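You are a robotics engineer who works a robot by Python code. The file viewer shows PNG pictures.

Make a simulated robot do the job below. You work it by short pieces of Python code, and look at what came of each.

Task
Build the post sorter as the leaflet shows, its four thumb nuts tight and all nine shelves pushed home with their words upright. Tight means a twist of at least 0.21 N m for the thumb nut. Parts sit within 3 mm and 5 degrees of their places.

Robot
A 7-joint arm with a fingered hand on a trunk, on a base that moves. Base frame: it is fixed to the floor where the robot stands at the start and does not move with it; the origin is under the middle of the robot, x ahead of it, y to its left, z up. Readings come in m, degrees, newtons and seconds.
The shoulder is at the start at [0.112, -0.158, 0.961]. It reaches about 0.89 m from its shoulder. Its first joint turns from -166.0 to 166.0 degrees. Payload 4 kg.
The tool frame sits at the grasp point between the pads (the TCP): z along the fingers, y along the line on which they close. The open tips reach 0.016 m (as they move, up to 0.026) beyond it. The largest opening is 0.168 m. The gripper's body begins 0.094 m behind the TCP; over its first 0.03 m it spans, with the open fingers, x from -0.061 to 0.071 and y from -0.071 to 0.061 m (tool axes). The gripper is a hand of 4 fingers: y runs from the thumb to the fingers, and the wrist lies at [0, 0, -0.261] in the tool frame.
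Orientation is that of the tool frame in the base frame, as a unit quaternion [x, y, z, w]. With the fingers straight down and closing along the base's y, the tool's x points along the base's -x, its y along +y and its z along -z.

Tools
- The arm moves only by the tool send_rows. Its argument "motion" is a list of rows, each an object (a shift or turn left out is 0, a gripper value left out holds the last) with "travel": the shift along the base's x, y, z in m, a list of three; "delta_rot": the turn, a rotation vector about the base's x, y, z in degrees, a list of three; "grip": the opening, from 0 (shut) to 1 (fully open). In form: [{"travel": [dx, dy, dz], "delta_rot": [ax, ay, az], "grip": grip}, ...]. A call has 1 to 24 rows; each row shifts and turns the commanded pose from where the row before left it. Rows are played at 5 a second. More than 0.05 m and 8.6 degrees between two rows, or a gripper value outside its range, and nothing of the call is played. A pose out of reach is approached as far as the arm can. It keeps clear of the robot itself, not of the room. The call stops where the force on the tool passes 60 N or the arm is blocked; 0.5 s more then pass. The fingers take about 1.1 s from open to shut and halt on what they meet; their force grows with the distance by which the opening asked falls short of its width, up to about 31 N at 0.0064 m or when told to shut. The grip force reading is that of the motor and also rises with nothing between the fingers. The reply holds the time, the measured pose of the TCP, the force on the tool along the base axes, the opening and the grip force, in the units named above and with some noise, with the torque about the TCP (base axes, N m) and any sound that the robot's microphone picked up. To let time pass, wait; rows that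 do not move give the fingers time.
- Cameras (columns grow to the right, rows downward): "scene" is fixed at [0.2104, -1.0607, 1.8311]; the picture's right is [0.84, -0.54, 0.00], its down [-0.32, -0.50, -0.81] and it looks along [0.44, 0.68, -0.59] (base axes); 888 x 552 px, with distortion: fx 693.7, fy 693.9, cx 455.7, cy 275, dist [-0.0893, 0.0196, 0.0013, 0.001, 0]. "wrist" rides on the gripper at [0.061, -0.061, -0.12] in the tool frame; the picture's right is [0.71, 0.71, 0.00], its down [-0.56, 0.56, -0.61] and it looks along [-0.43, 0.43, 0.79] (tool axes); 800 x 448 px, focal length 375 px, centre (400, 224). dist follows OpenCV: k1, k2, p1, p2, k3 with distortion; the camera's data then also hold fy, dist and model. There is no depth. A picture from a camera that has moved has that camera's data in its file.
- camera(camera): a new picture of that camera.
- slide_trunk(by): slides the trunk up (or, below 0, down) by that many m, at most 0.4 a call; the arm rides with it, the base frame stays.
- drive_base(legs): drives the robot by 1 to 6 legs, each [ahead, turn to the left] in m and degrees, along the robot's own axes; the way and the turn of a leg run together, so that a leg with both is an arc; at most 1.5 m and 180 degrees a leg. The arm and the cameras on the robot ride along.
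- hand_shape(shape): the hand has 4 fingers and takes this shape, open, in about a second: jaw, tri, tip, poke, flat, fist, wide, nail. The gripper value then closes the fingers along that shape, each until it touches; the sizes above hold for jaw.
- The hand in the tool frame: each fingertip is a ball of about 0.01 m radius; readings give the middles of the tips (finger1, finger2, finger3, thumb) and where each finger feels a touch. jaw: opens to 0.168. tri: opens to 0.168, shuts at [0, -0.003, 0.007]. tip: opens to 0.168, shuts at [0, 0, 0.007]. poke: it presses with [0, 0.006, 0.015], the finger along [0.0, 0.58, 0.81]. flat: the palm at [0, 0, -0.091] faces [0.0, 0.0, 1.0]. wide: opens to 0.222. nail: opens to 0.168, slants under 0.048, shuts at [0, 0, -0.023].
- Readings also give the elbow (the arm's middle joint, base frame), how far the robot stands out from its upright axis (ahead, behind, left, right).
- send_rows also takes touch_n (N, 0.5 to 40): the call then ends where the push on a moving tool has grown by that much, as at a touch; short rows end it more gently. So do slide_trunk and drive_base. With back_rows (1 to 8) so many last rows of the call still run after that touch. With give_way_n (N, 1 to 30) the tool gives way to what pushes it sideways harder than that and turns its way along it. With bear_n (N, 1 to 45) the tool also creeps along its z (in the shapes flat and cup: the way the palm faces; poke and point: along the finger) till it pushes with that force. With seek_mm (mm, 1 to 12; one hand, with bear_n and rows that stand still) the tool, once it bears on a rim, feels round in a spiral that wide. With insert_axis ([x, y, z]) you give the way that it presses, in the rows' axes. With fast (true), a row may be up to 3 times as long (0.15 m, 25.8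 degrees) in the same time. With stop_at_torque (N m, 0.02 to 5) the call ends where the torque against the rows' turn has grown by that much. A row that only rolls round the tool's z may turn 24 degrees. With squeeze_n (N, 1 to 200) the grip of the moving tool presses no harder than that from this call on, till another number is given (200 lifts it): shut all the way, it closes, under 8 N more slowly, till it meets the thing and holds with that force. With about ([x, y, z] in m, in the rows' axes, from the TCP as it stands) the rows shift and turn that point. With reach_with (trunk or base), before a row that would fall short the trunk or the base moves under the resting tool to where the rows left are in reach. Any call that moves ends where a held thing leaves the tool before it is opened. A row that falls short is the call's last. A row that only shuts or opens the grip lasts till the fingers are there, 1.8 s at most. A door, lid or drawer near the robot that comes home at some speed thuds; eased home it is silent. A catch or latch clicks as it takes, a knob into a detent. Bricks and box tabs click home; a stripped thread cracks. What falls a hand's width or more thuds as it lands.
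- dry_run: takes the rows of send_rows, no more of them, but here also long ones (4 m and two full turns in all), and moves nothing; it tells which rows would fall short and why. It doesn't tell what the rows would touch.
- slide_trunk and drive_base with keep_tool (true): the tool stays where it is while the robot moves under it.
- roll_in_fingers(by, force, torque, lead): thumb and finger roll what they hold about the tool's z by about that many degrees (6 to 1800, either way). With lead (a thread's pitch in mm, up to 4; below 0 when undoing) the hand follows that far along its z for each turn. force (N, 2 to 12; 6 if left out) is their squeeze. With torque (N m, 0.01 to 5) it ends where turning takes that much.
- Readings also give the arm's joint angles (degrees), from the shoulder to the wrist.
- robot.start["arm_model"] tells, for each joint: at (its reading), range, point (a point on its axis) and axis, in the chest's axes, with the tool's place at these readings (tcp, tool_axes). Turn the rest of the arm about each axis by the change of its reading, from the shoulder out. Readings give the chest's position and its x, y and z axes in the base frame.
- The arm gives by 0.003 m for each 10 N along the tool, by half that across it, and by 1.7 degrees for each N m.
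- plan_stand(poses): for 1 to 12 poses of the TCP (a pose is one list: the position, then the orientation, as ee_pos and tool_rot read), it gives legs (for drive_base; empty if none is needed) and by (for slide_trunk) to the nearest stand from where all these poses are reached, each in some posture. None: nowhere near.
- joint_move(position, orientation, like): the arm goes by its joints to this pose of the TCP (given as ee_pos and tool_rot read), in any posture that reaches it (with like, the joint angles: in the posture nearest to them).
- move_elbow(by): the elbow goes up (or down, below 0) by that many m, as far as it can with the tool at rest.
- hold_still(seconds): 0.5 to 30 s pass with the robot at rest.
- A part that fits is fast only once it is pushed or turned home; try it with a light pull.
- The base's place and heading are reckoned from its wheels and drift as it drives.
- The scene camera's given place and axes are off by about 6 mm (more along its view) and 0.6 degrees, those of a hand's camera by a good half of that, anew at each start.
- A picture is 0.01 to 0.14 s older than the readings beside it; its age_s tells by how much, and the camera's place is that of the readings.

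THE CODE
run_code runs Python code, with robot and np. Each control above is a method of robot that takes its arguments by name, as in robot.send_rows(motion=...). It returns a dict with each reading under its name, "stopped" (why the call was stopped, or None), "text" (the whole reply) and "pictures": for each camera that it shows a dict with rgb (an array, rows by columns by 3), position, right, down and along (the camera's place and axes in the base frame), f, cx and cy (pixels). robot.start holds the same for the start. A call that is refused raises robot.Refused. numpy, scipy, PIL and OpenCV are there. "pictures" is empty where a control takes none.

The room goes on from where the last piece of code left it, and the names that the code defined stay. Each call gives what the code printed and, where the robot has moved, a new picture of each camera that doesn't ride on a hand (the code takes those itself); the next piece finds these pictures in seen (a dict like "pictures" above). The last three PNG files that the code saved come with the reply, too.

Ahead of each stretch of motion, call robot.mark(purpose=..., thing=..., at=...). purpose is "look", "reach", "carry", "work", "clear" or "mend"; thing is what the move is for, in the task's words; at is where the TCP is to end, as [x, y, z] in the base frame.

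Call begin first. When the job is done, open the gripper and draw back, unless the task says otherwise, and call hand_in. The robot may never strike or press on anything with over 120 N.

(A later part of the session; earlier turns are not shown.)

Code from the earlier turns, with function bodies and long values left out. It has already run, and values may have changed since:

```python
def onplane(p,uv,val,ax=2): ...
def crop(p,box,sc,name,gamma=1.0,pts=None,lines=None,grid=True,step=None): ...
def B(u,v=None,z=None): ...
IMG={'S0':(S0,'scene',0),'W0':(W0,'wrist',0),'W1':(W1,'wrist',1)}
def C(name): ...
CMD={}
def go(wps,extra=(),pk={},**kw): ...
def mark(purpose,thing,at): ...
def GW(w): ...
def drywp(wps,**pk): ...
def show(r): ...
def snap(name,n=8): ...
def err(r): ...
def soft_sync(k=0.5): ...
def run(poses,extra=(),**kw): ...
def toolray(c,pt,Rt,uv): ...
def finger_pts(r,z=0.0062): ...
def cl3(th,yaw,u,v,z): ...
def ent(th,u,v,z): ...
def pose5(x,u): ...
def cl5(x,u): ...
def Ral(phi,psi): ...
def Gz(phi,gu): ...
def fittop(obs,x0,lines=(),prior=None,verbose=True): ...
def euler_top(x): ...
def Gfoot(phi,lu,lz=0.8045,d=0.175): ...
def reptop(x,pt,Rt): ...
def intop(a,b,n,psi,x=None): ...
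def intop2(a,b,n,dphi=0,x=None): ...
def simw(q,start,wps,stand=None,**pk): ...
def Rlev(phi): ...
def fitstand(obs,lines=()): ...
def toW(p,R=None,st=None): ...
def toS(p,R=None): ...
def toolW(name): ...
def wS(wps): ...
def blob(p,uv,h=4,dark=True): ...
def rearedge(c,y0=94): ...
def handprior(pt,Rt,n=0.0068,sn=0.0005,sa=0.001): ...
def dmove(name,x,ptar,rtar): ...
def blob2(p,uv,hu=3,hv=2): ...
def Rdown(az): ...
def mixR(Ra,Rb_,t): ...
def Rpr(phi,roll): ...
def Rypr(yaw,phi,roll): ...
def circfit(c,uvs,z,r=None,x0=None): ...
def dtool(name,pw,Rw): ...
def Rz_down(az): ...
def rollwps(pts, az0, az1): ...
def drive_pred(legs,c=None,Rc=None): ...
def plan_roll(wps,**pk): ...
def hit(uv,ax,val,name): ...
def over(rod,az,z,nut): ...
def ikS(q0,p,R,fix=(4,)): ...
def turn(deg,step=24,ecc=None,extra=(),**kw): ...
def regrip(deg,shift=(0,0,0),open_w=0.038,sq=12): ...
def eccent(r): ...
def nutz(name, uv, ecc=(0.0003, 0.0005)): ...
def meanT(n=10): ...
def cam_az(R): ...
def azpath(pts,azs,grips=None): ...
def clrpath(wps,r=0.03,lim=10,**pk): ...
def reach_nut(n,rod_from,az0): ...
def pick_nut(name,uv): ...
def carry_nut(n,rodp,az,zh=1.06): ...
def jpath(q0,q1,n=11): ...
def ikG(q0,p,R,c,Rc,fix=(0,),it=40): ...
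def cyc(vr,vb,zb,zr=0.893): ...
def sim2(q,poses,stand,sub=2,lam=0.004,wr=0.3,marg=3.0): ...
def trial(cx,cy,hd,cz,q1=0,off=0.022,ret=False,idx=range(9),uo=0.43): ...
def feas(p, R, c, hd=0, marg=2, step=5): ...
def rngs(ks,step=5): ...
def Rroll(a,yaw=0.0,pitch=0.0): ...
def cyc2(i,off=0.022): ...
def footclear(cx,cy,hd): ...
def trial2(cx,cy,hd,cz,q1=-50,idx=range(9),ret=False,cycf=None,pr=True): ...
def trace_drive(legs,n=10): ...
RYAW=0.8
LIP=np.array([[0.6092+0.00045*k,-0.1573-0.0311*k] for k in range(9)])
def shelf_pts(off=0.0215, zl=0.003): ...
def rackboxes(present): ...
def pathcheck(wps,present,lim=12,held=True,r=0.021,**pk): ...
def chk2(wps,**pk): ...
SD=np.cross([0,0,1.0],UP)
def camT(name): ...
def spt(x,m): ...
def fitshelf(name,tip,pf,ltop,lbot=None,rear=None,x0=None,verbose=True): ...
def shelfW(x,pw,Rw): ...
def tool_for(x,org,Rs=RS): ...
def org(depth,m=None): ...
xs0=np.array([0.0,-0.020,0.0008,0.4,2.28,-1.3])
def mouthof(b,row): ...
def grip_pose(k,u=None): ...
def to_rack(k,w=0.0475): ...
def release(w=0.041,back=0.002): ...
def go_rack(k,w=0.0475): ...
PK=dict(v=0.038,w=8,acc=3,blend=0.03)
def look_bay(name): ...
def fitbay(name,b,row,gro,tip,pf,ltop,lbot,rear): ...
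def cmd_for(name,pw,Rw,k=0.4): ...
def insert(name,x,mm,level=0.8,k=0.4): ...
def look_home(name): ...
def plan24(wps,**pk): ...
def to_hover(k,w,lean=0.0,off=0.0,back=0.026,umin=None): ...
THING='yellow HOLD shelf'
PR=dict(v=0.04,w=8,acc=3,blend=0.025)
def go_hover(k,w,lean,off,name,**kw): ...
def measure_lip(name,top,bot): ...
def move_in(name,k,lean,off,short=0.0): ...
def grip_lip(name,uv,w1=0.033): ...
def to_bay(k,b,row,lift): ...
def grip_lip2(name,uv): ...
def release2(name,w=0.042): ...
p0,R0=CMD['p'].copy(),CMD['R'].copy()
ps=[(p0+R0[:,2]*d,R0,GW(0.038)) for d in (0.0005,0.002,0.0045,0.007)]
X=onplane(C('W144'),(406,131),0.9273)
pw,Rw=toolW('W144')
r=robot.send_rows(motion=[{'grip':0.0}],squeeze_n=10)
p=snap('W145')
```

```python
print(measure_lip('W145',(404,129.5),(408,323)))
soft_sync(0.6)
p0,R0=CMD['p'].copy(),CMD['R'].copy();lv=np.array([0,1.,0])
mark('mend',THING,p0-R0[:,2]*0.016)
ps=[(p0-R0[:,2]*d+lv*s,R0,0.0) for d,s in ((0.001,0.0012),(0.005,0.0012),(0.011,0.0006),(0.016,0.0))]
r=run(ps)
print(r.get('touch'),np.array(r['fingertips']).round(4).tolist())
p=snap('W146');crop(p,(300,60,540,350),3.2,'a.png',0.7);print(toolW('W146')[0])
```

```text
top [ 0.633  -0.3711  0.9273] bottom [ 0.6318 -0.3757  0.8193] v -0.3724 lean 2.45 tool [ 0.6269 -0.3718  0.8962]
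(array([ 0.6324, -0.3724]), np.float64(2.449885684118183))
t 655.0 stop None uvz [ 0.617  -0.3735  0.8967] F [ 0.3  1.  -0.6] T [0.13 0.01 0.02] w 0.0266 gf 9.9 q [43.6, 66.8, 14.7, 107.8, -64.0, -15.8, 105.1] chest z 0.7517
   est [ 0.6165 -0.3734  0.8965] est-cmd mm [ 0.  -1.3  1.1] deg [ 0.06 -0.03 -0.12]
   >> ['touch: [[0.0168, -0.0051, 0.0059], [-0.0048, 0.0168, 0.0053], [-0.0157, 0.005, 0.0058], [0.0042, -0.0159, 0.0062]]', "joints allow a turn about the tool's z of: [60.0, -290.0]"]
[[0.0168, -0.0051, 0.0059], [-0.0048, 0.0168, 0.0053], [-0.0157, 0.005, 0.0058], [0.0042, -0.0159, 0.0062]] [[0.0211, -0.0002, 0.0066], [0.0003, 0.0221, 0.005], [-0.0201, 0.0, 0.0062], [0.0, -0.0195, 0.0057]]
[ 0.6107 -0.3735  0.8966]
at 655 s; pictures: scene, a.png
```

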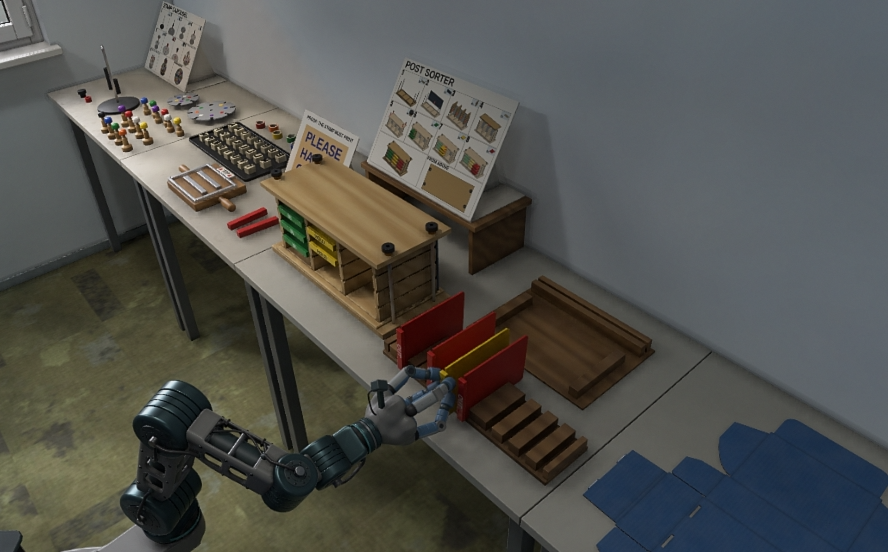

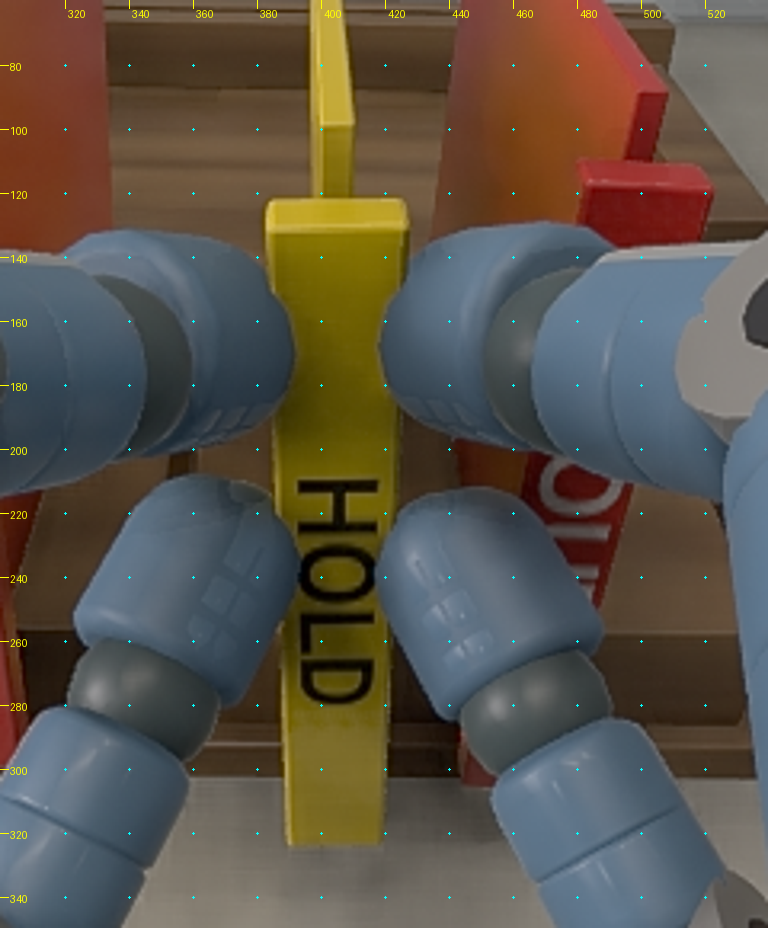

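```python
print(measure_lip('W146',(405,130.5),(404,323.5)))
X=onplane(C('W146'),(405,130.5),0.9273);pw,Rw=toolW('W146');print(Rw.T@(X-pw))
from PIL import Image as PI
names=[n for n in IMG if n.startswith('W') and n[1:].isdigit() and int(n[1:])>=118]
print(names)
sel=[]
for n in names:
    p=IMG[n][0];print(n,toolW(n)[0].round(3),end=' | ')
```

```text
top [ 0.6169 -0.3732  0.9273] bottom [ 0.6156 -0.3754  0.8193] v -0.3738 lean 1.15 tool [ 0.6107 -0.3735  0.8966]
(array([ 0.6162, -0.3738]), np.float64(1.1494197980663388))
[ 0.0219 -0.0215  0.0063]
['W118', 'W119', 'W120', 'W121', 'W122', 'W123', 'W124', 'W125', 'W126', 'W127', 'W128', 'W129', 'W130', 'W131', 'W132', 'W133', 'W134', 'W135', 'W136', 'W137', 'W138', 'W139', 'W140', 'W141', 'W142', 'W143', 'W144', 'W145', 'W146']
W118 [ 0.61  -0.25   0.895] | W119 [0.487 0.289 0.95 ] | W120 [0.673 0.29  0.95 ] | W121 [0.673 0.287 0.951] | W122 [ 0.613 -0.344  0.896] | W123 [ 0.613 -0.344  0.896] | W124 [0.487 0.285 0.864] | W125 [0.675 0.29  0.865] | W126 [0.674 0.289 0.865] | W127 [0.674 0.289 0.865] | W128 [0.673 0.288 0.865] | W129 [ 0.602 -0.187  0.897] | W130 [ 0.624 -0.182  0.895] | W131 [ 0.626 -0.185  0.895] | W132 [0.49  0.15  0.949] | W133 [0.676 0.154 0.952] | W134 [0.676 0.151 0.953] | W135 [0.675 0.152 0.951] | W136 [ 0.608 -0.28   0.897] | W137 [ 0.625 -0.274  0.895] | W138 [ 0.626 -0.277  0.895] | W139 [0.49  0.151 0.908] | W140 [0.675 0.155 0.907] | W141 [0.674 0.153 0.908] | W142 [ 0.587 -0.37   0.896] | W143 [ 0.623 -0.369  0.895] | W144 [ 0.627 -0.369  0.897] | W145 [ 0.627 -0.372  0.896] | W146 [ 0.611 -0.374  0.897] |
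at 655 s; pictures: none, as the robot has not moved
```

```python
ims=[]
for n in ['W124','W132','W139','W146']:
    a=np.asarray(IMG[n][0]['rgb']).astype(float)[90:345,360:450]
    a=(255*(a/255)**0.7).clip(0,255).astype(np.uint8)
    ims.append(np.asarray(PI.fromarray(a).resize((90*3,255*3),PI.BICUBIC)))
PI.fromarray(np.hstack(ims)).save('a.png')
```

```text
at 655 s; pictures: a.png
```

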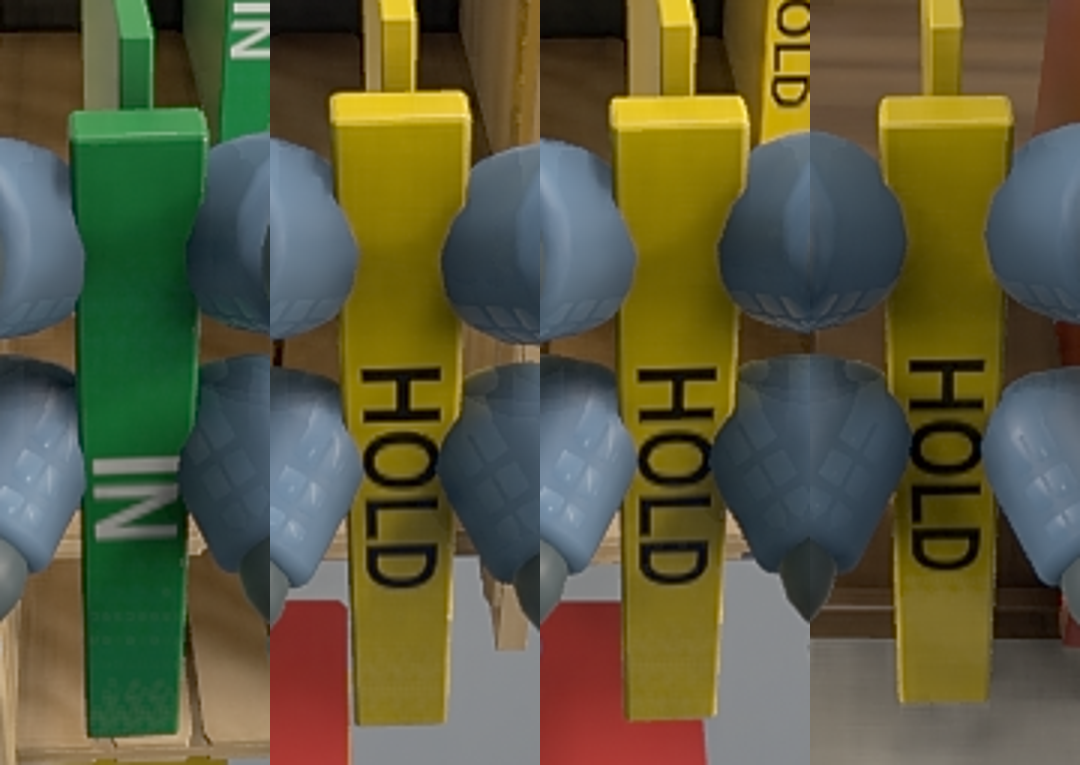

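```python
soft_sync(0.5)
d=CMD['R'][:,2]*0.0045+np.array([0,0,-0.0008])
mark('reach',THING,CMD['p']+d)
rows=[{'grip':GW(0.038)},{'travel':B(0.65*d).tolist()},{'travel':B(0.35*d).tolist()},{'grip':0.0}]
r=robot.send_rows(motion=rows,squeeze_n=25);show(r);CMD['p']=CMD['p']+d;CMD['g']=0.0;err(r);print(r.get('touch'),np.array(r['fingertips']).round(4).tolist())
p=snap('W147');crop(p,(300,60,540,350),3.2,'a.png',0.7);print(toolW('W147')[0])
```

```text
t 657.7 stop None uvz [ 0.6193 -0.3733  0.8945] F [0.7 0.8 0.2] T [ 0.01 -0.02 -0.03] w 0.0259 gf 24.9 q [43.5, 66.2, 15.4, 107.2, -63.5, -16.2, 104.9] chest z 0.7517
   est [ 0.62   -0.3731  0.8946] est-cmd mm [-0.9 -0.3 -0.6] deg [-0.17 -0.04 -0.01]
[[0.0161, -0.0043, 0.0054], [-0.0046, 0.0161, 0.005], [-0.0169, 0.0037, 0.0053], [0.0035, -0.0154, 0.0056]] [[0.0206, -0.0003, 0.0062], [-0.0004, 0.02, 0.0052], [-0.0195, 0.0001, 0.0048], [0.0003, -0.0207, 0.0043]]
[ 0.6146 -0.373   0.8949]
at 658 s; pictures: scene, a.png
```

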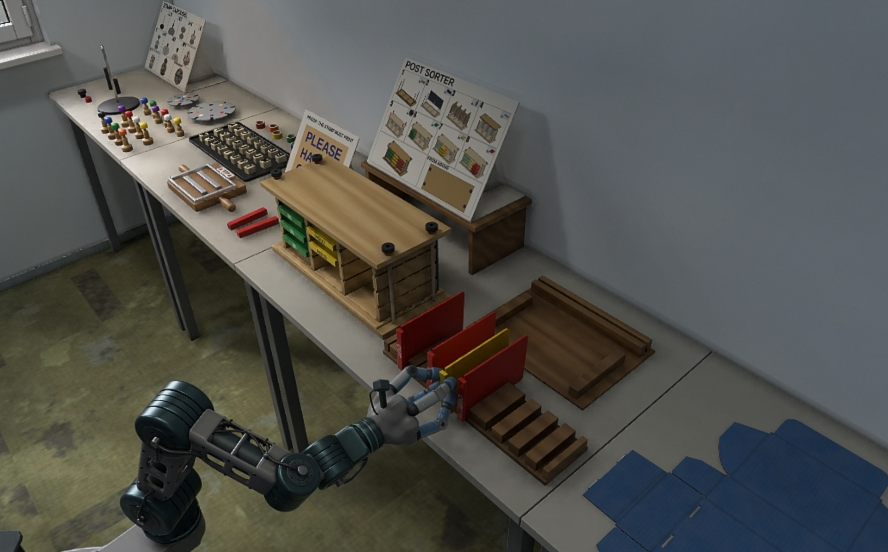

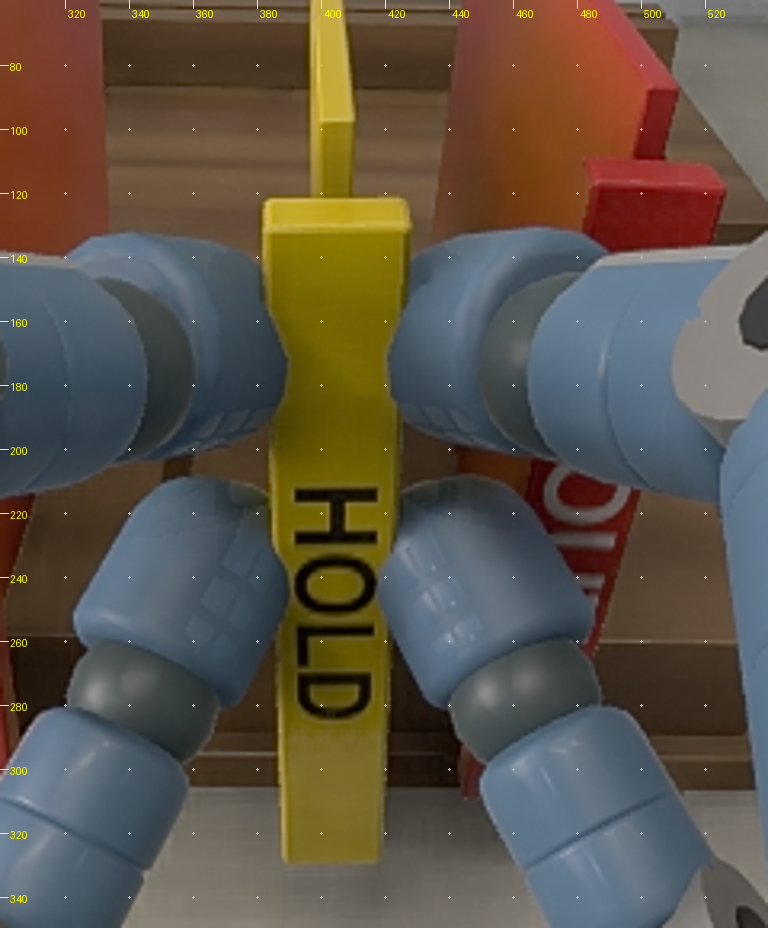

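```python
soft_sync(0.6)
print(PK,PR)
LIP[8]=(0.640,-0.411);LIP[5]=(0.636,-0.315);LIP[2]=(0.631,-0.222)
wps=to_bay(7,1,0,True)
chk2(wps,**PK);drywp(wps,**PK);pathcheck(wps,[2,5,8],**PK);print(len(plan24(wps,**PK)))
```

```text
{'v': 0.038, 'w': 8, 'acc': 3, 'blend': 0.03} {'v': 0.04, 'w': 8, 'acc': 3, 'blend': 0.025}
rows 22 end [-38.  54.   8. 124.  43. -36.  72.] err 0.0 
  min [-38.  54. -47.  96. -72. -38.  59.] max [ 50.  87.  14. 143.  43.   1. 130.]
every row is in reach
   [ 0.611 -0.373  0.904] {'sh-blocks': -14.4}
   [ 0.602 -0.372  0.925] {'sh-blocks': 6.7}
   [ 0.589 -0.372  0.958] 
   [ 0.574 -0.372  0.993] 
   [ 0.559 -0.37   1.026] 
   [ 0.545 -0.35   1.039] 
   [ 0.532 -0.315  1.036] 
   [ 0.518 -0.28   1.032] 
   [ 0.505 -0.244  1.028] 
   [ 0.492 -0.209  1.025] 
   [ 0.479 -0.174  1.021] 
   [ 0.47  -0.139  1.012] 
   [ 0.468 -0.107  0.994] 
   [ 0.469 -0.075  0.974] 
   [ 0.469 -0.043  0.954] 
   [ 0.469 -0.01   0.934] 
   [0.469 0.022 0.913] 
   [0.47  0.054 0.893] 
   [0.473 0.087 0.877] 
   [0.48  0.12  0.869] 
   [0.486 0.142 0.866] 
   [0.489 0.152 0.864] {'sh-body': 10.5}
22
at 658 s; pictures: scene
```

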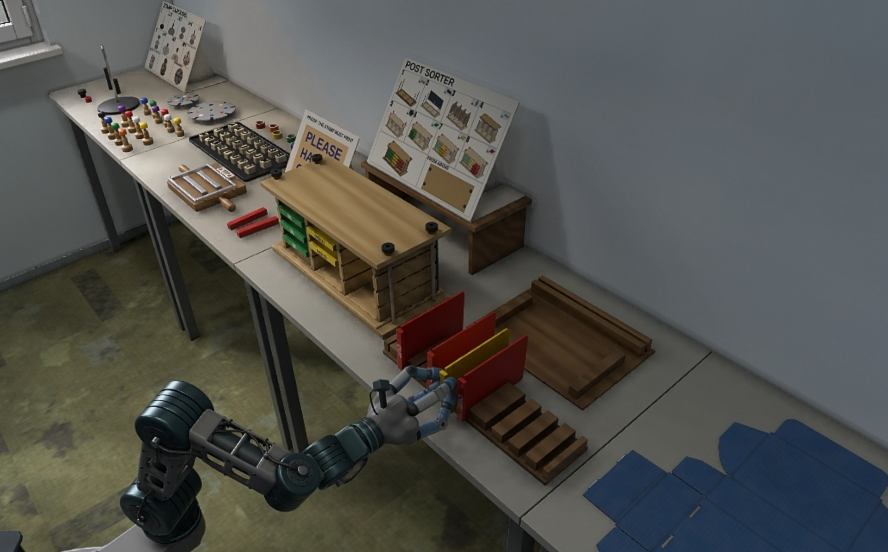

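```python
mark('carry',THING,wps[-1][0]);r=run(plan24(wps,**PK));print(r.get('touch'));look_bay('W148');
```

```text
t 663.4 stop None uvz [0.5027 0.1526 0.8621] F [ 0.6  1.2 -1.3] T [0.   0.07 0.02] w 0.0266 gf 24.6 q [-43.8, 61.7, 10.5, 121.3, 40.3, -36.7, 70.1] chest z 0.7519
   est [0.5028 0.1524 0.8613] est-cmd mm [ 1.2 -0.5 -2.5] deg [-0.05  0.07 -0.04]
   >> ['touch: [[0.0156, -0.0044, 0.0057], [-0.004, 0.0153, 0.0052], [-0.0156, 0.0038, 0.0048], [0.0041, -0.0147, 0.0043]]', "joints allow a turn about the tool's z of: [110.0, -260.0]"]
[[0.0156, -0.0044, 0.0057], [-0.004, 0.0153, 0.0052], [-0.0156, 0.0038, 0.0048], [0.0041, -0.0147, 0.0043]]
at 663 s; pictures: scene, b.png, a.png
```

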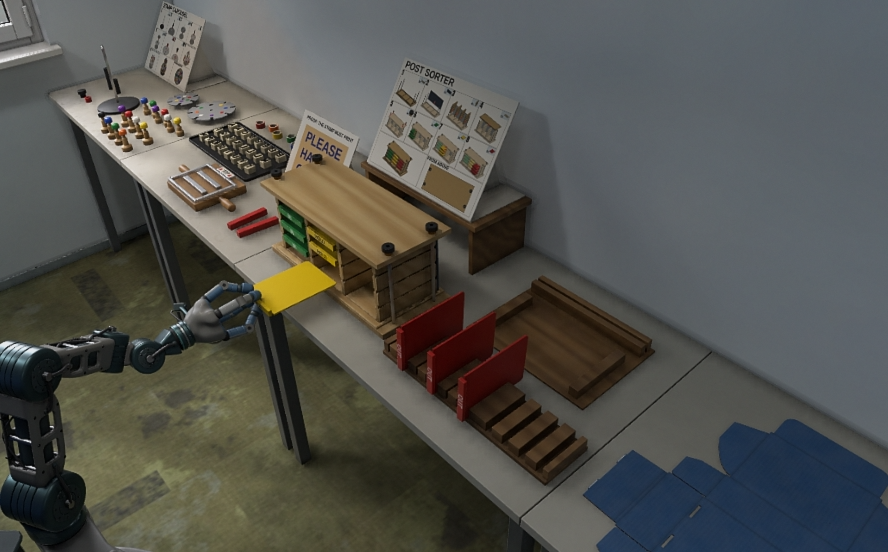

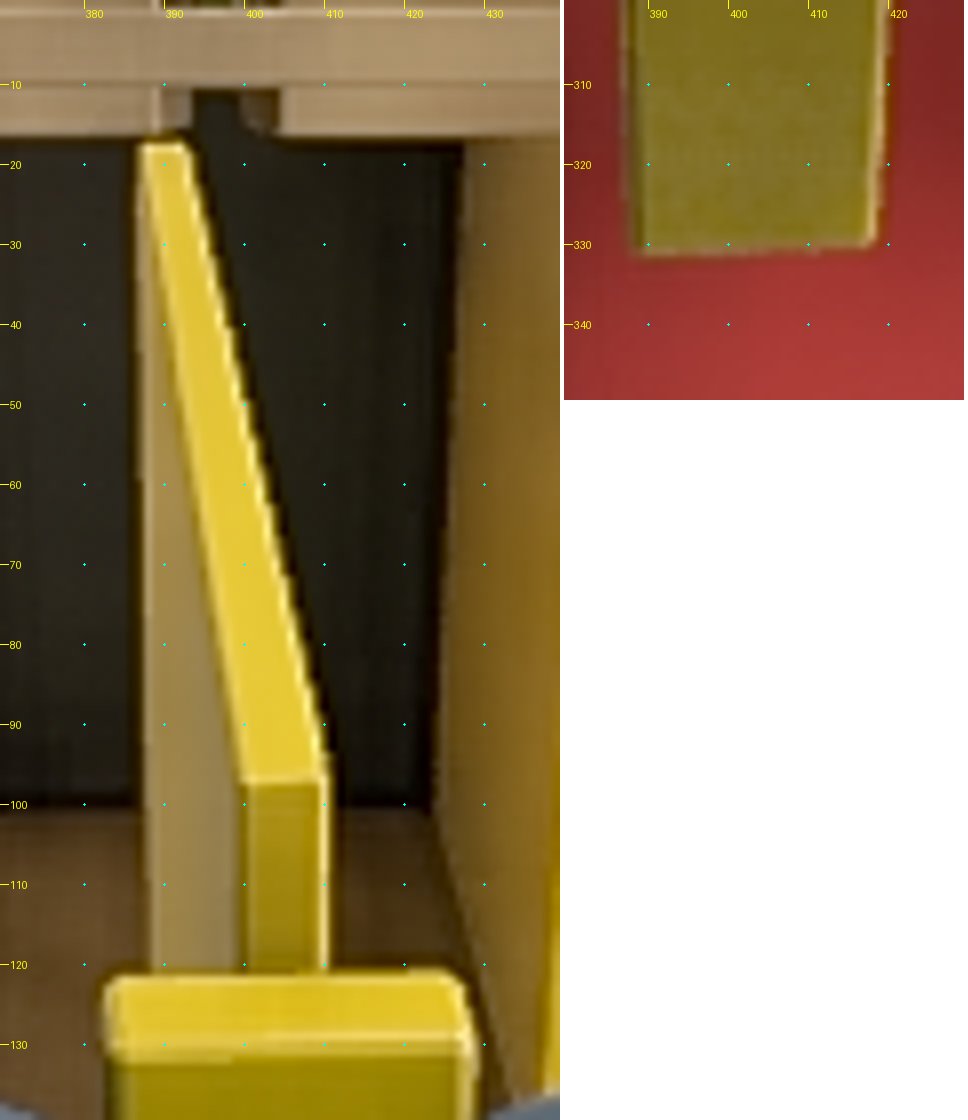

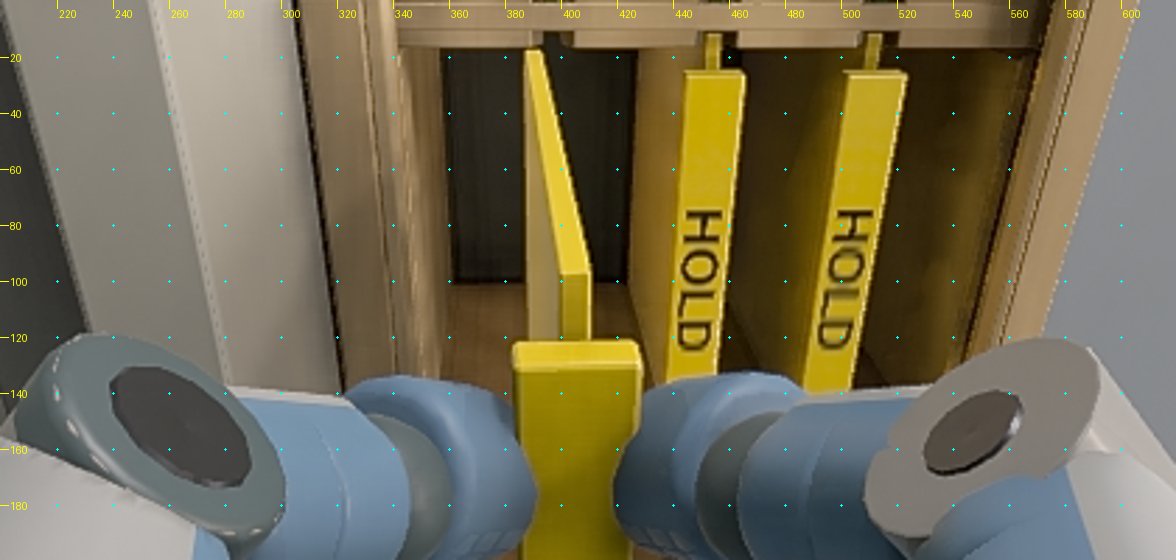

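```python
xs,mm=fitbay('W148',1,0,(397.0,10.5),(390.0,17.3),(405.0,97.0),[(382.9,131.3),(428.7,130.0)],(403.2,330.5),[((386.6,40),-1),((388.3,118),-1)])
print(xs,xs0)
```

```text
shelf in tool (a,b,n) mm [ -0.4 -21.    0.3] rot [ 0.29  2.96 -0.82] res [-0.3  0.2 -0.2 -0.7  0.2  0.8 -0.3 -0.  -0.4  0.4 -0.1 -1.1  0.2]
groove [0.6808 0.1982 0.8648] mouth [0.6815 0.1341 0.8648] nominal [0.6815 0.1337 0.8648]
shelf rot [-0.23  0.79  1.06] rear err mm [ 0.  -0.8 -5.5] front err [ 0.  -2.1 -3.1] depth -0.013
[-0.0004 -0.021   0.0003  0.2914  2.9553 -0.8192] [ 0.     -0.02    0.0008  0.4     2.28   -1.3   ]
at 663 s; pictures: none, as the robot has not moved
```

```python
r=insert('W148',xs,mm,level=xs[4]-0.5,k=0.5);print(r.get('touch'));look_home('W149');
```

```text
t 671.8 stop stopped in row 24: the force on the tool changed by as much as was asked; the commanded pose now lies on the row's line, as far along as the tool got uvz [0.6868 0.1542 0.8646] F [-0.2  2.2 -1.9] T [-0.02  0.03  0.  ] w 0.0266 gf 24.9 q [-19.2, 46.3, 29.2, 89.6, 25.4, -27.5, 56.7] chest z 0.7519
   est [0.6871 0.1539 0.8649] est-cmd mm [-0.  -0.1 -0.9] deg [ 0.03 -0.45  0.17]
   >> ['touch: [[0.015, -0.0041, 0.006], [-0.0043, 0.0148, 0.005], [-0.0159, 0.0037, 0.0051], [0.0041, -0.0148, 0.0053]]', "joints allow a turn about the tool's z of: [120.0, -240.0]"]
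depth 0.171 lateral -0.0002 z 0.0005
[[0.015, -0.0041, 0.006], [-0.0043, 0.0148, 0.005], [-0.0159, 0.0037, 0.0051], [0.0041, -0.0148, 0.0053]]
at 672 s; pictures: scene, b.png
```

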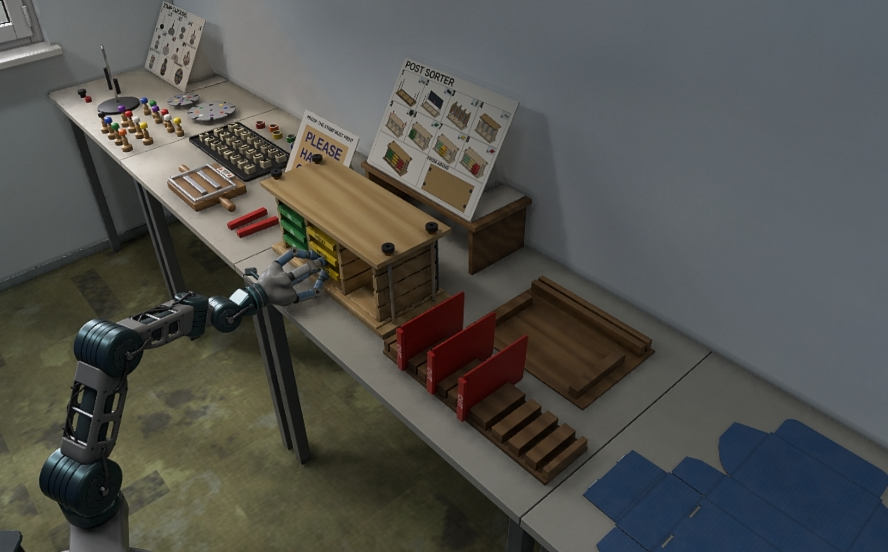

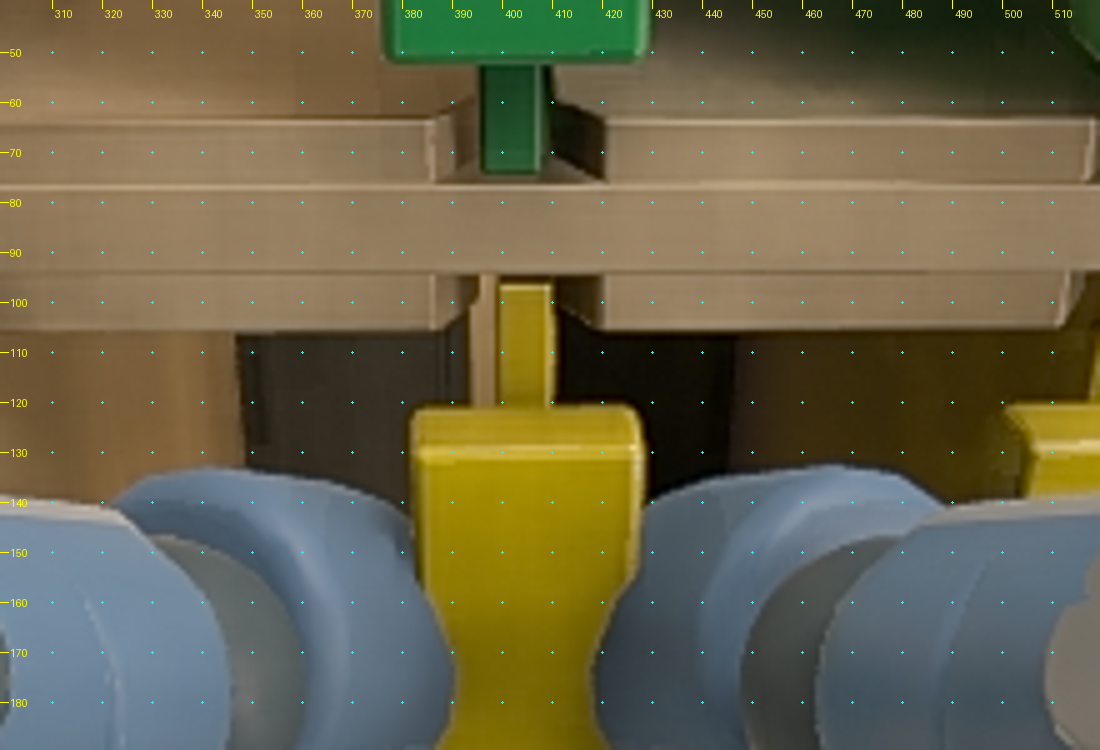

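```python
ok=release2('W150',0.043);print(ok)
```

```text
t 673.1 stop None uvz [0.6865 0.1504 0.8665] F [-1.9 -0.9 -1.8] T [ 0.09 -0.01 -0.03] w 0.0438 gf 0.0 q [-19.0, 46.3, 28.6, 89.8, 24.9, -26.4, 56.3] chest z 0.7519
[[0.0308, 0.0001, 0.0071], [0.0001, 0.0302, 0.0056], [-0.0311, -0.0002, 0.0074], [0.0004, -0.031, 0.0074]] [[0.0425, 0.0056, 0.0004], [0.0056, 0.0429, 0.0], None, None]
True
at 673 s; pictures: scene, a.png
```

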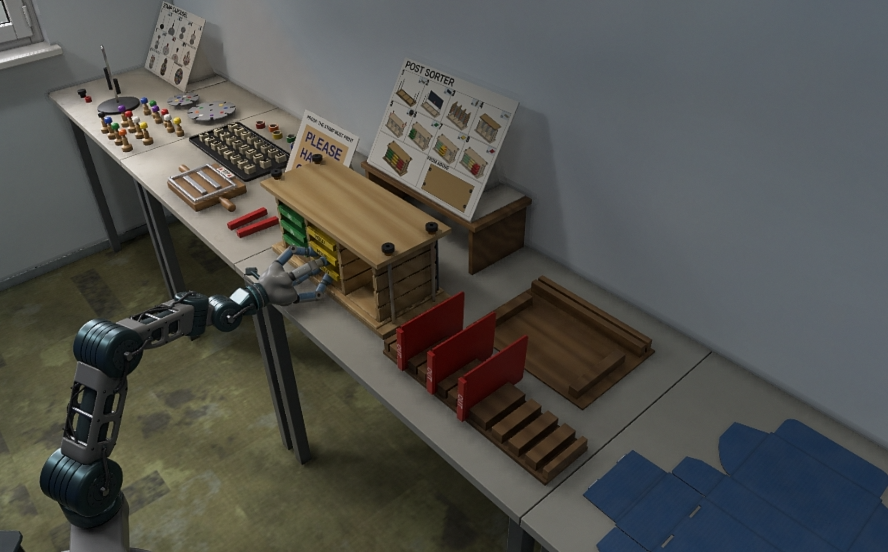

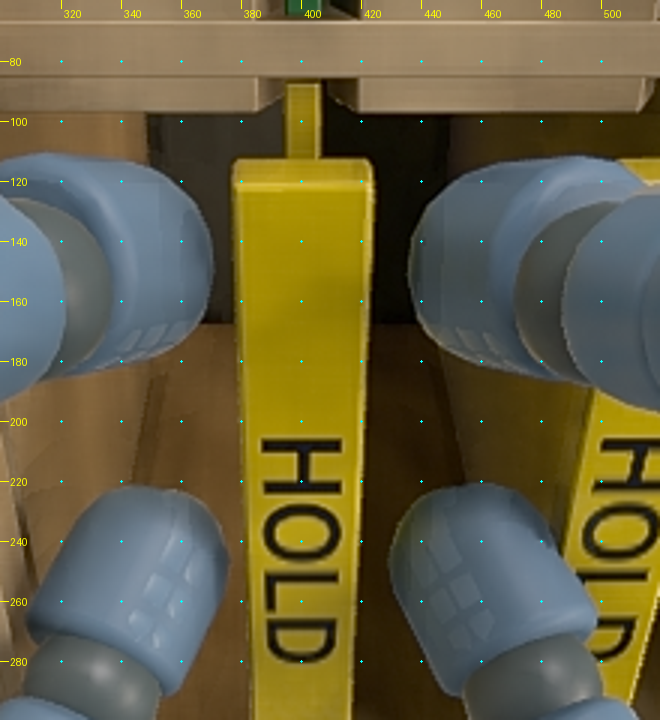

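```python
THING='red OUT shelf'
wps=to_hover(2,0.050,-2.0,0.0,back=0.030);chk2(wps,**PR);pathcheck(wps,[2,5,8],held=False,r=0.035,**PR)
```

```text
rows 16 end [ 13.  85.   7. 117. -53. -22. 111.] err 0.0 
  min [-26.  47.  -2.  91. -54. -32.  57.] max [ 13.  88.  28. 125.  27. -22. 111.]
   [0.664 0.155 0.866] {'body': (0.6, 'tip2'), 'base': (2.4, 'dist2'), 'table': (6.4, 'knu3')}
   [0.641 0.152 0.867] {'table': (7.9, 'knu2')}
   [0.612 0.136 0.874] 
   [0.602 0.108 0.879] 
   [0.599 0.078 0.881] {'table': (10.9, 'knu2')}
   [0.596 0.047 0.884] {'table': (11.4, 'knu2')}
   [0.593 0.017 0.887] 
   [ 0.59  -0.014  0.89 ] 
   [ 0.586 -0.044  0.892] 
   [ 0.583 -0.075  0.895] 
   [ 0.58  -0.105  0.898] 
   [ 0.578 -0.137  0.899] 
   [ 0.579 -0.174  0.898] 
   [ 0.58  -0.209  0.896] 
   [ 0.589 -0.222  0.895] 
   [ 0.6   -0.222  0.895]
at 673 s; pictures: none, as the robot has not moved
```

```python
go_hover(2,0.050,-2.0,0.0,'W151',back=0.030);
```

```text
t 676.9 stop None uvz [ 0.6064 -0.2261  0.8973] F [-0.9 -0.1  0.3] T [ 0.01  0.01 -0.02] w 0.0501 gf 0.1 q [15.5, 83.0, 5.5, 118.5, -53.6, -22.0, 110.2] chest z 0.7519
   est [ 0.6065 -0.2257  0.8972] est-cmd mm [-1.1 -3.3  2.2] deg [-0.02 -0.15  0.12]
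   >> ["joints allow a turn about the tool's z of: [60.0, -290.0]"]
[[0.0338, 0.0003, 0.0067], [-0.0001, 0.0341, 0.0064], [-0.0345, -0.0007, 0.0067], [-0.001, -0.0344, 0.0068]]
at 677 s; pictures: scene, b.png
```

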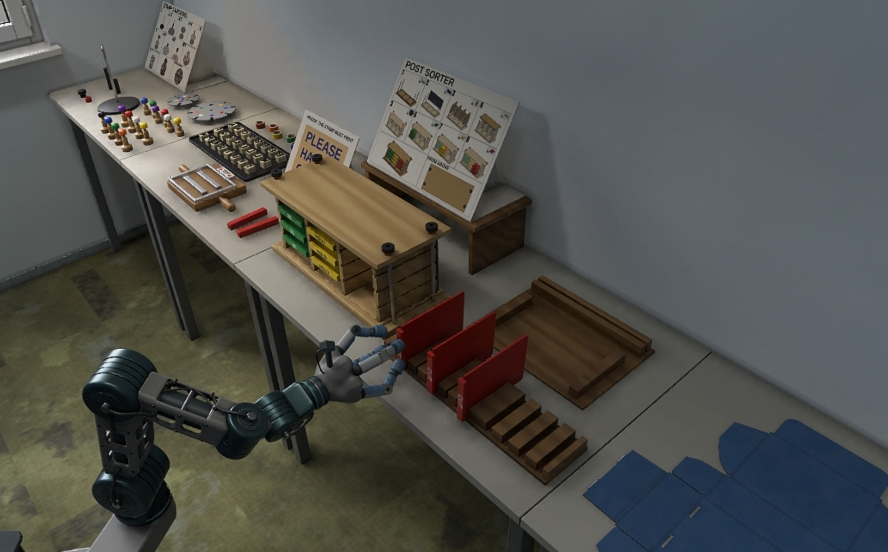

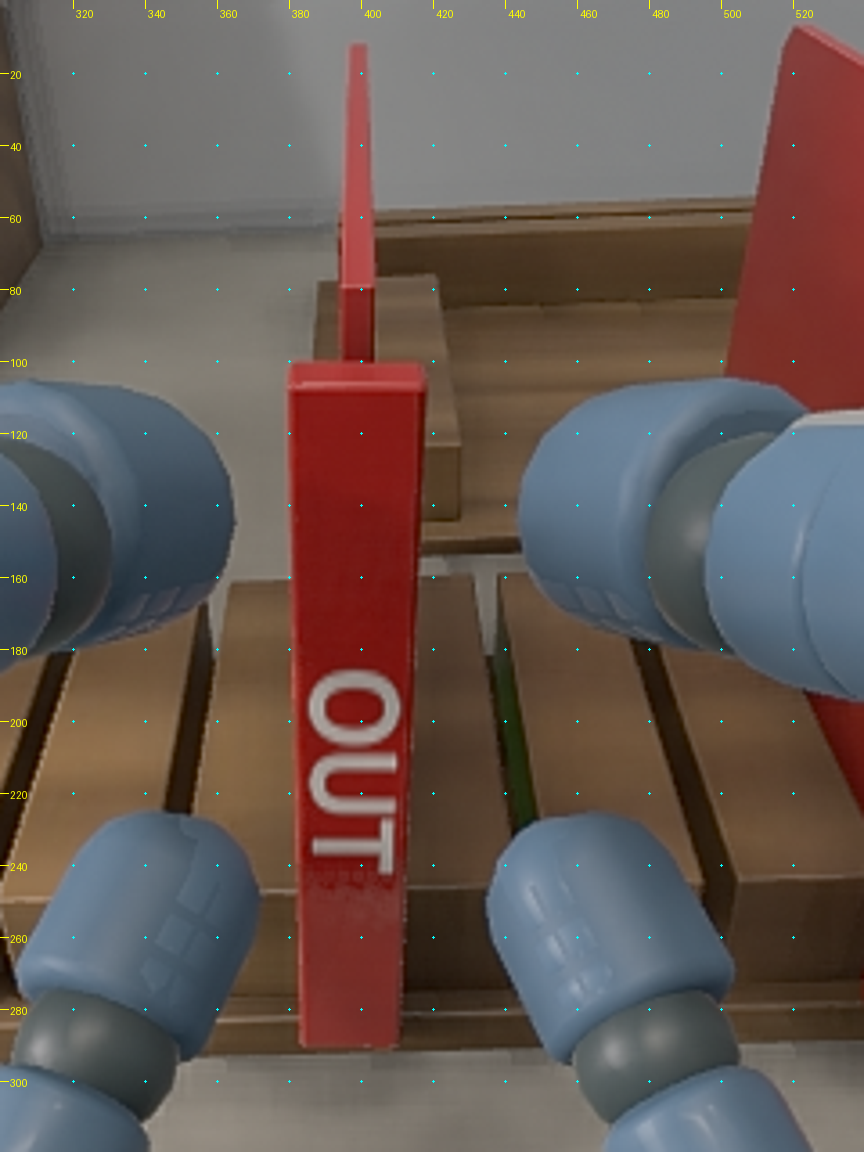

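```python
LIP[2],lean=measure_lip('W151',(398.8,106.8),(396.8,290.3))
def move_in2(name,k,lean,kk=0.4):
    Rg=Rroll(lean,RYAW);g=grip_pose(k)
    a=cmd_for(name,g-Rg[:,2]*0.016,Rg,kk);b=cmd_for(name,g,Rg,kk)
    mark('reach',THING,b[0])
    return go([a,b],pk=dict(v=0.008,w=2,acc=1.0,blend=0.003),touch_n=5)
print(dtool('W151',grip_pose(2),Rroll(lean,RYAW))[0],cmd_for('W151',grip_pose(2),Rroll(lean,RYAW))[0],CMD['p'])
```

```text
top [ 0.6302 -0.2244  0.9273] bottom [ 0.6277 -0.2193  0.8193] v -0.2229 lean -2.68 tool [ 0.5988 -0.2259  0.8974]
[ 0.6366 -0.2198  0.8926] [ 0.6359 -0.2223  0.8942] [ 0.6076 -0.2224  0.895 ]
at 677 s; pictures: none, as the robot has not moved
```

```python
r=move_in2('W151',2,-2.5,0.6);print(r.get('touch'))
p=snap('W152');crop(p,(300,60,520,340),3.4,'a.png',0.7);print(toolW('W152')[0])
```

```text
t 679.1 stop None uvz [ 0.6353 -0.2236  0.8929] F [-0.7  0.2  0.4] T [ 0.01 -0.   -0.03] w 0.0501 gf 0.0 q [15.6, 77.7, 9.4, 113.7, -48.1, -23.6, 113.7] chest z 0.7519
   est [ 0.6358 -0.2233  0.8927] est-cmd mm [-0.3 -1.8 -1. ] deg [ 0.11 -0.13  0.09]
   >> ["joints allow a turn about the tool's z of: [50.0, -290.0]"]
None
[ 0.6282 -0.223   0.8927]
at 679 s; pictures: scene, a.png
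```

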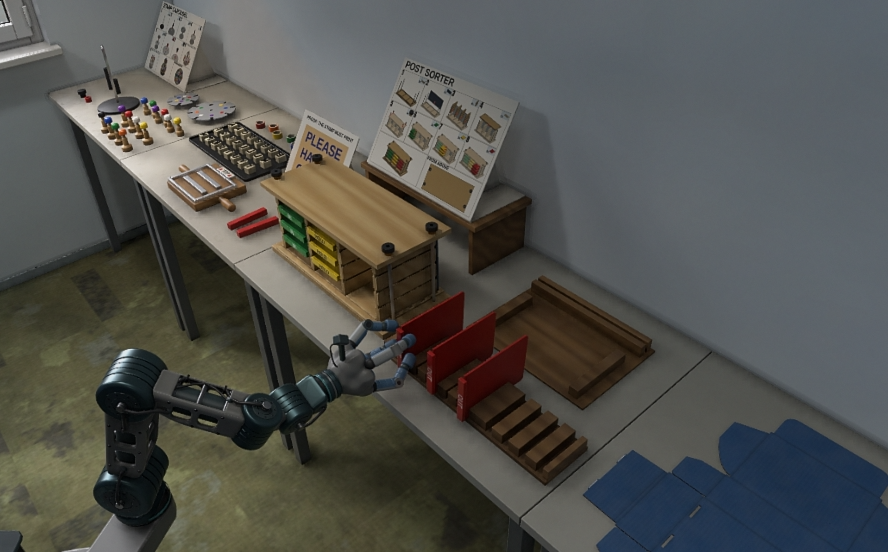

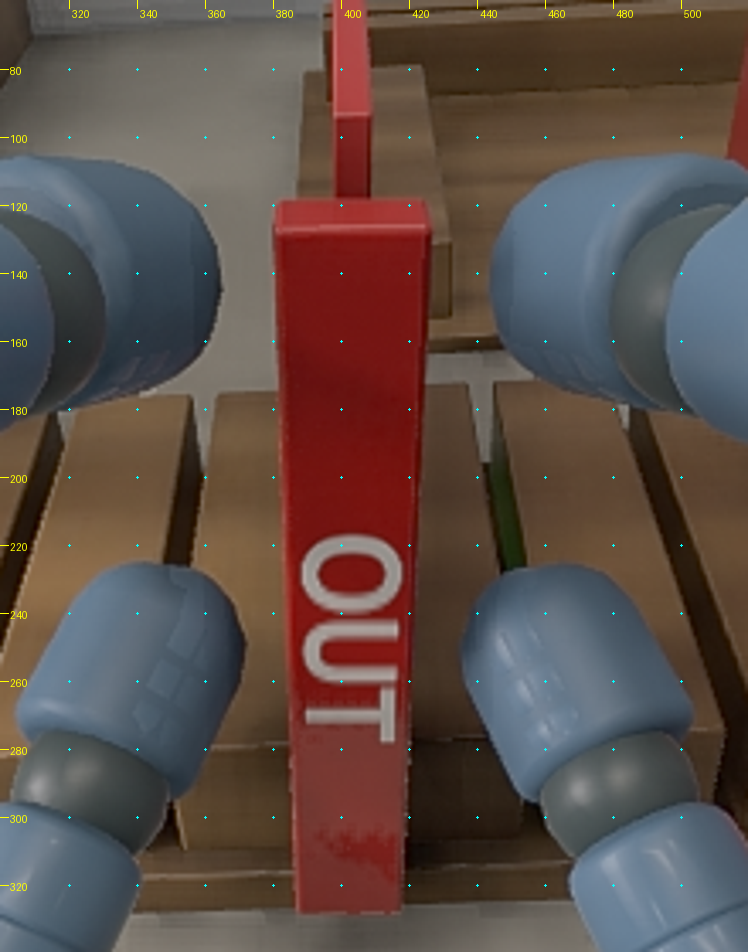

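```python
r=grip_lip2('W152',(403.2,127.3))
soft_sync(0.6)
wps=to_bay(2,2,2,False)
chk2(wps,**PK);drywp(wps,**PK);pathcheck(wps,[5,8],**PK);print(len(plan24(wps,**PK)))
```

```text
lip [ 0.6281 -0.2241  0.9273] lateral -0.0004 depth err -0.001
t 681.0 stop None uvz [ 0.6346 -0.223   0.894 ] F [0.9 0.9 0.8] T [ 0.03 -0.04  0.  ] w 0.0253 gf 24.9 q [15.6, 77.8, 9.1, 113.8, -48.2, -23.5, 113.8] chest z 0.7519
   est [ 0.6349 -0.2228  0.8941] est-cmd mm [-0.6 -1.7  0.4] deg [ 0.15 -0.2   0.14]
[[0.0157, -0.0036, 0.0063], [-0.0043, 0.0163, 0.0048], [-0.0151, 0.0038, 0.0059], [0.0038, -0.0145, 0.0052]]
rows 18 end [-21.  72. -21. 132.  -2. -23.  44.] err 0.0 
  min [-21.  72. -31. 114. -63. -23.  40.] max [ 16.  99.   7. 141.  -2. -13. 116.]
every row is in reach
   [ 0.621 -0.222  0.902] {'sh-blocks': -16.9}
   [ 0.606 -0.223  0.918] {'sh-blocks': -0.3}
   [ 0.578 -0.218  0.933] 
   [ 0.543 -0.208  0.936] 
   [ 0.515 -0.193  0.937] 
   [ 0.503 -0.169  0.937] 
   [ 0.494 -0.143  0.936] 
   [ 0.484 -0.118  0.936] 
   [ 0.476 -0.095  0.936] 
   [ 0.474 -0.081  0.938] 
   [ 0.475 -0.072  0.941] 
   [ 0.475 -0.063  0.944] 
   [ 0.475 -0.053  0.947] 
   [ 0.476 -0.044  0.95 ] 
   [ 0.476 -0.034  0.953] 
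   [ 0.481 -0.013  0.953] 
   [0.487 0.008 0.951] {'sh-body': 11.9}
   [0.49  0.017 0.95 ] {'sh-body': 9.0}
18
at 681 s; pictures: scene
```

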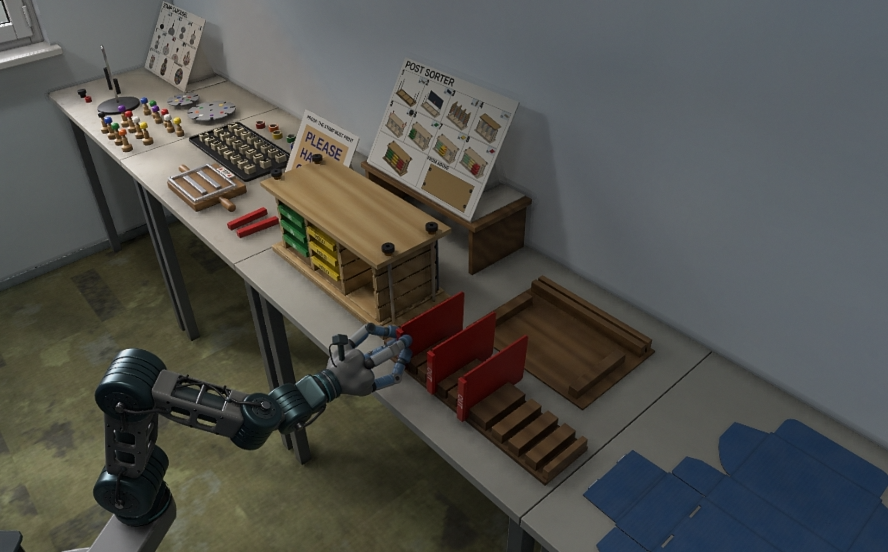

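```python
mark('carry',THING,wps[-1][0]);r=run(plan24(wps,**PK));print(r.get('touch'));look_bay('W153');
```

```text
t 685.2 stop None uvz [0.5003 0.0198 0.9476] F [ 0.7 -0.1 -1.6] T [0.06 0.07 0.02] w 0.025 gf 25.2 q [-25.9, 78.1, -18.1, 130.2, -3.1, -24.4, 43.4] chest z 0.7515
   est [0.5004 0.0196 0.9482] est-cmd mm [-1.   0.8 -2. ] deg [-0.05 -0.05 -0.12]
   >> ['touch: [[0.016, -0.0043, 0.0073], [-0.0035, 0.0155, 0.0051], [-0.0147, 0.0046, 0.0063], [0.0038, -0.0153, 0.0056]]', "joints allow a turn about the tool's z of: [130.0, -220.0]"]
[[0.016, -0.0043, 0.0073], [-0.0035, 0.0155, 0.0051], [-0.0147, 0.0046, 0.0063], [0.0038, -0.0153, 0.0056]]
at 685 s; pictures: scene, b.png, a.png
```

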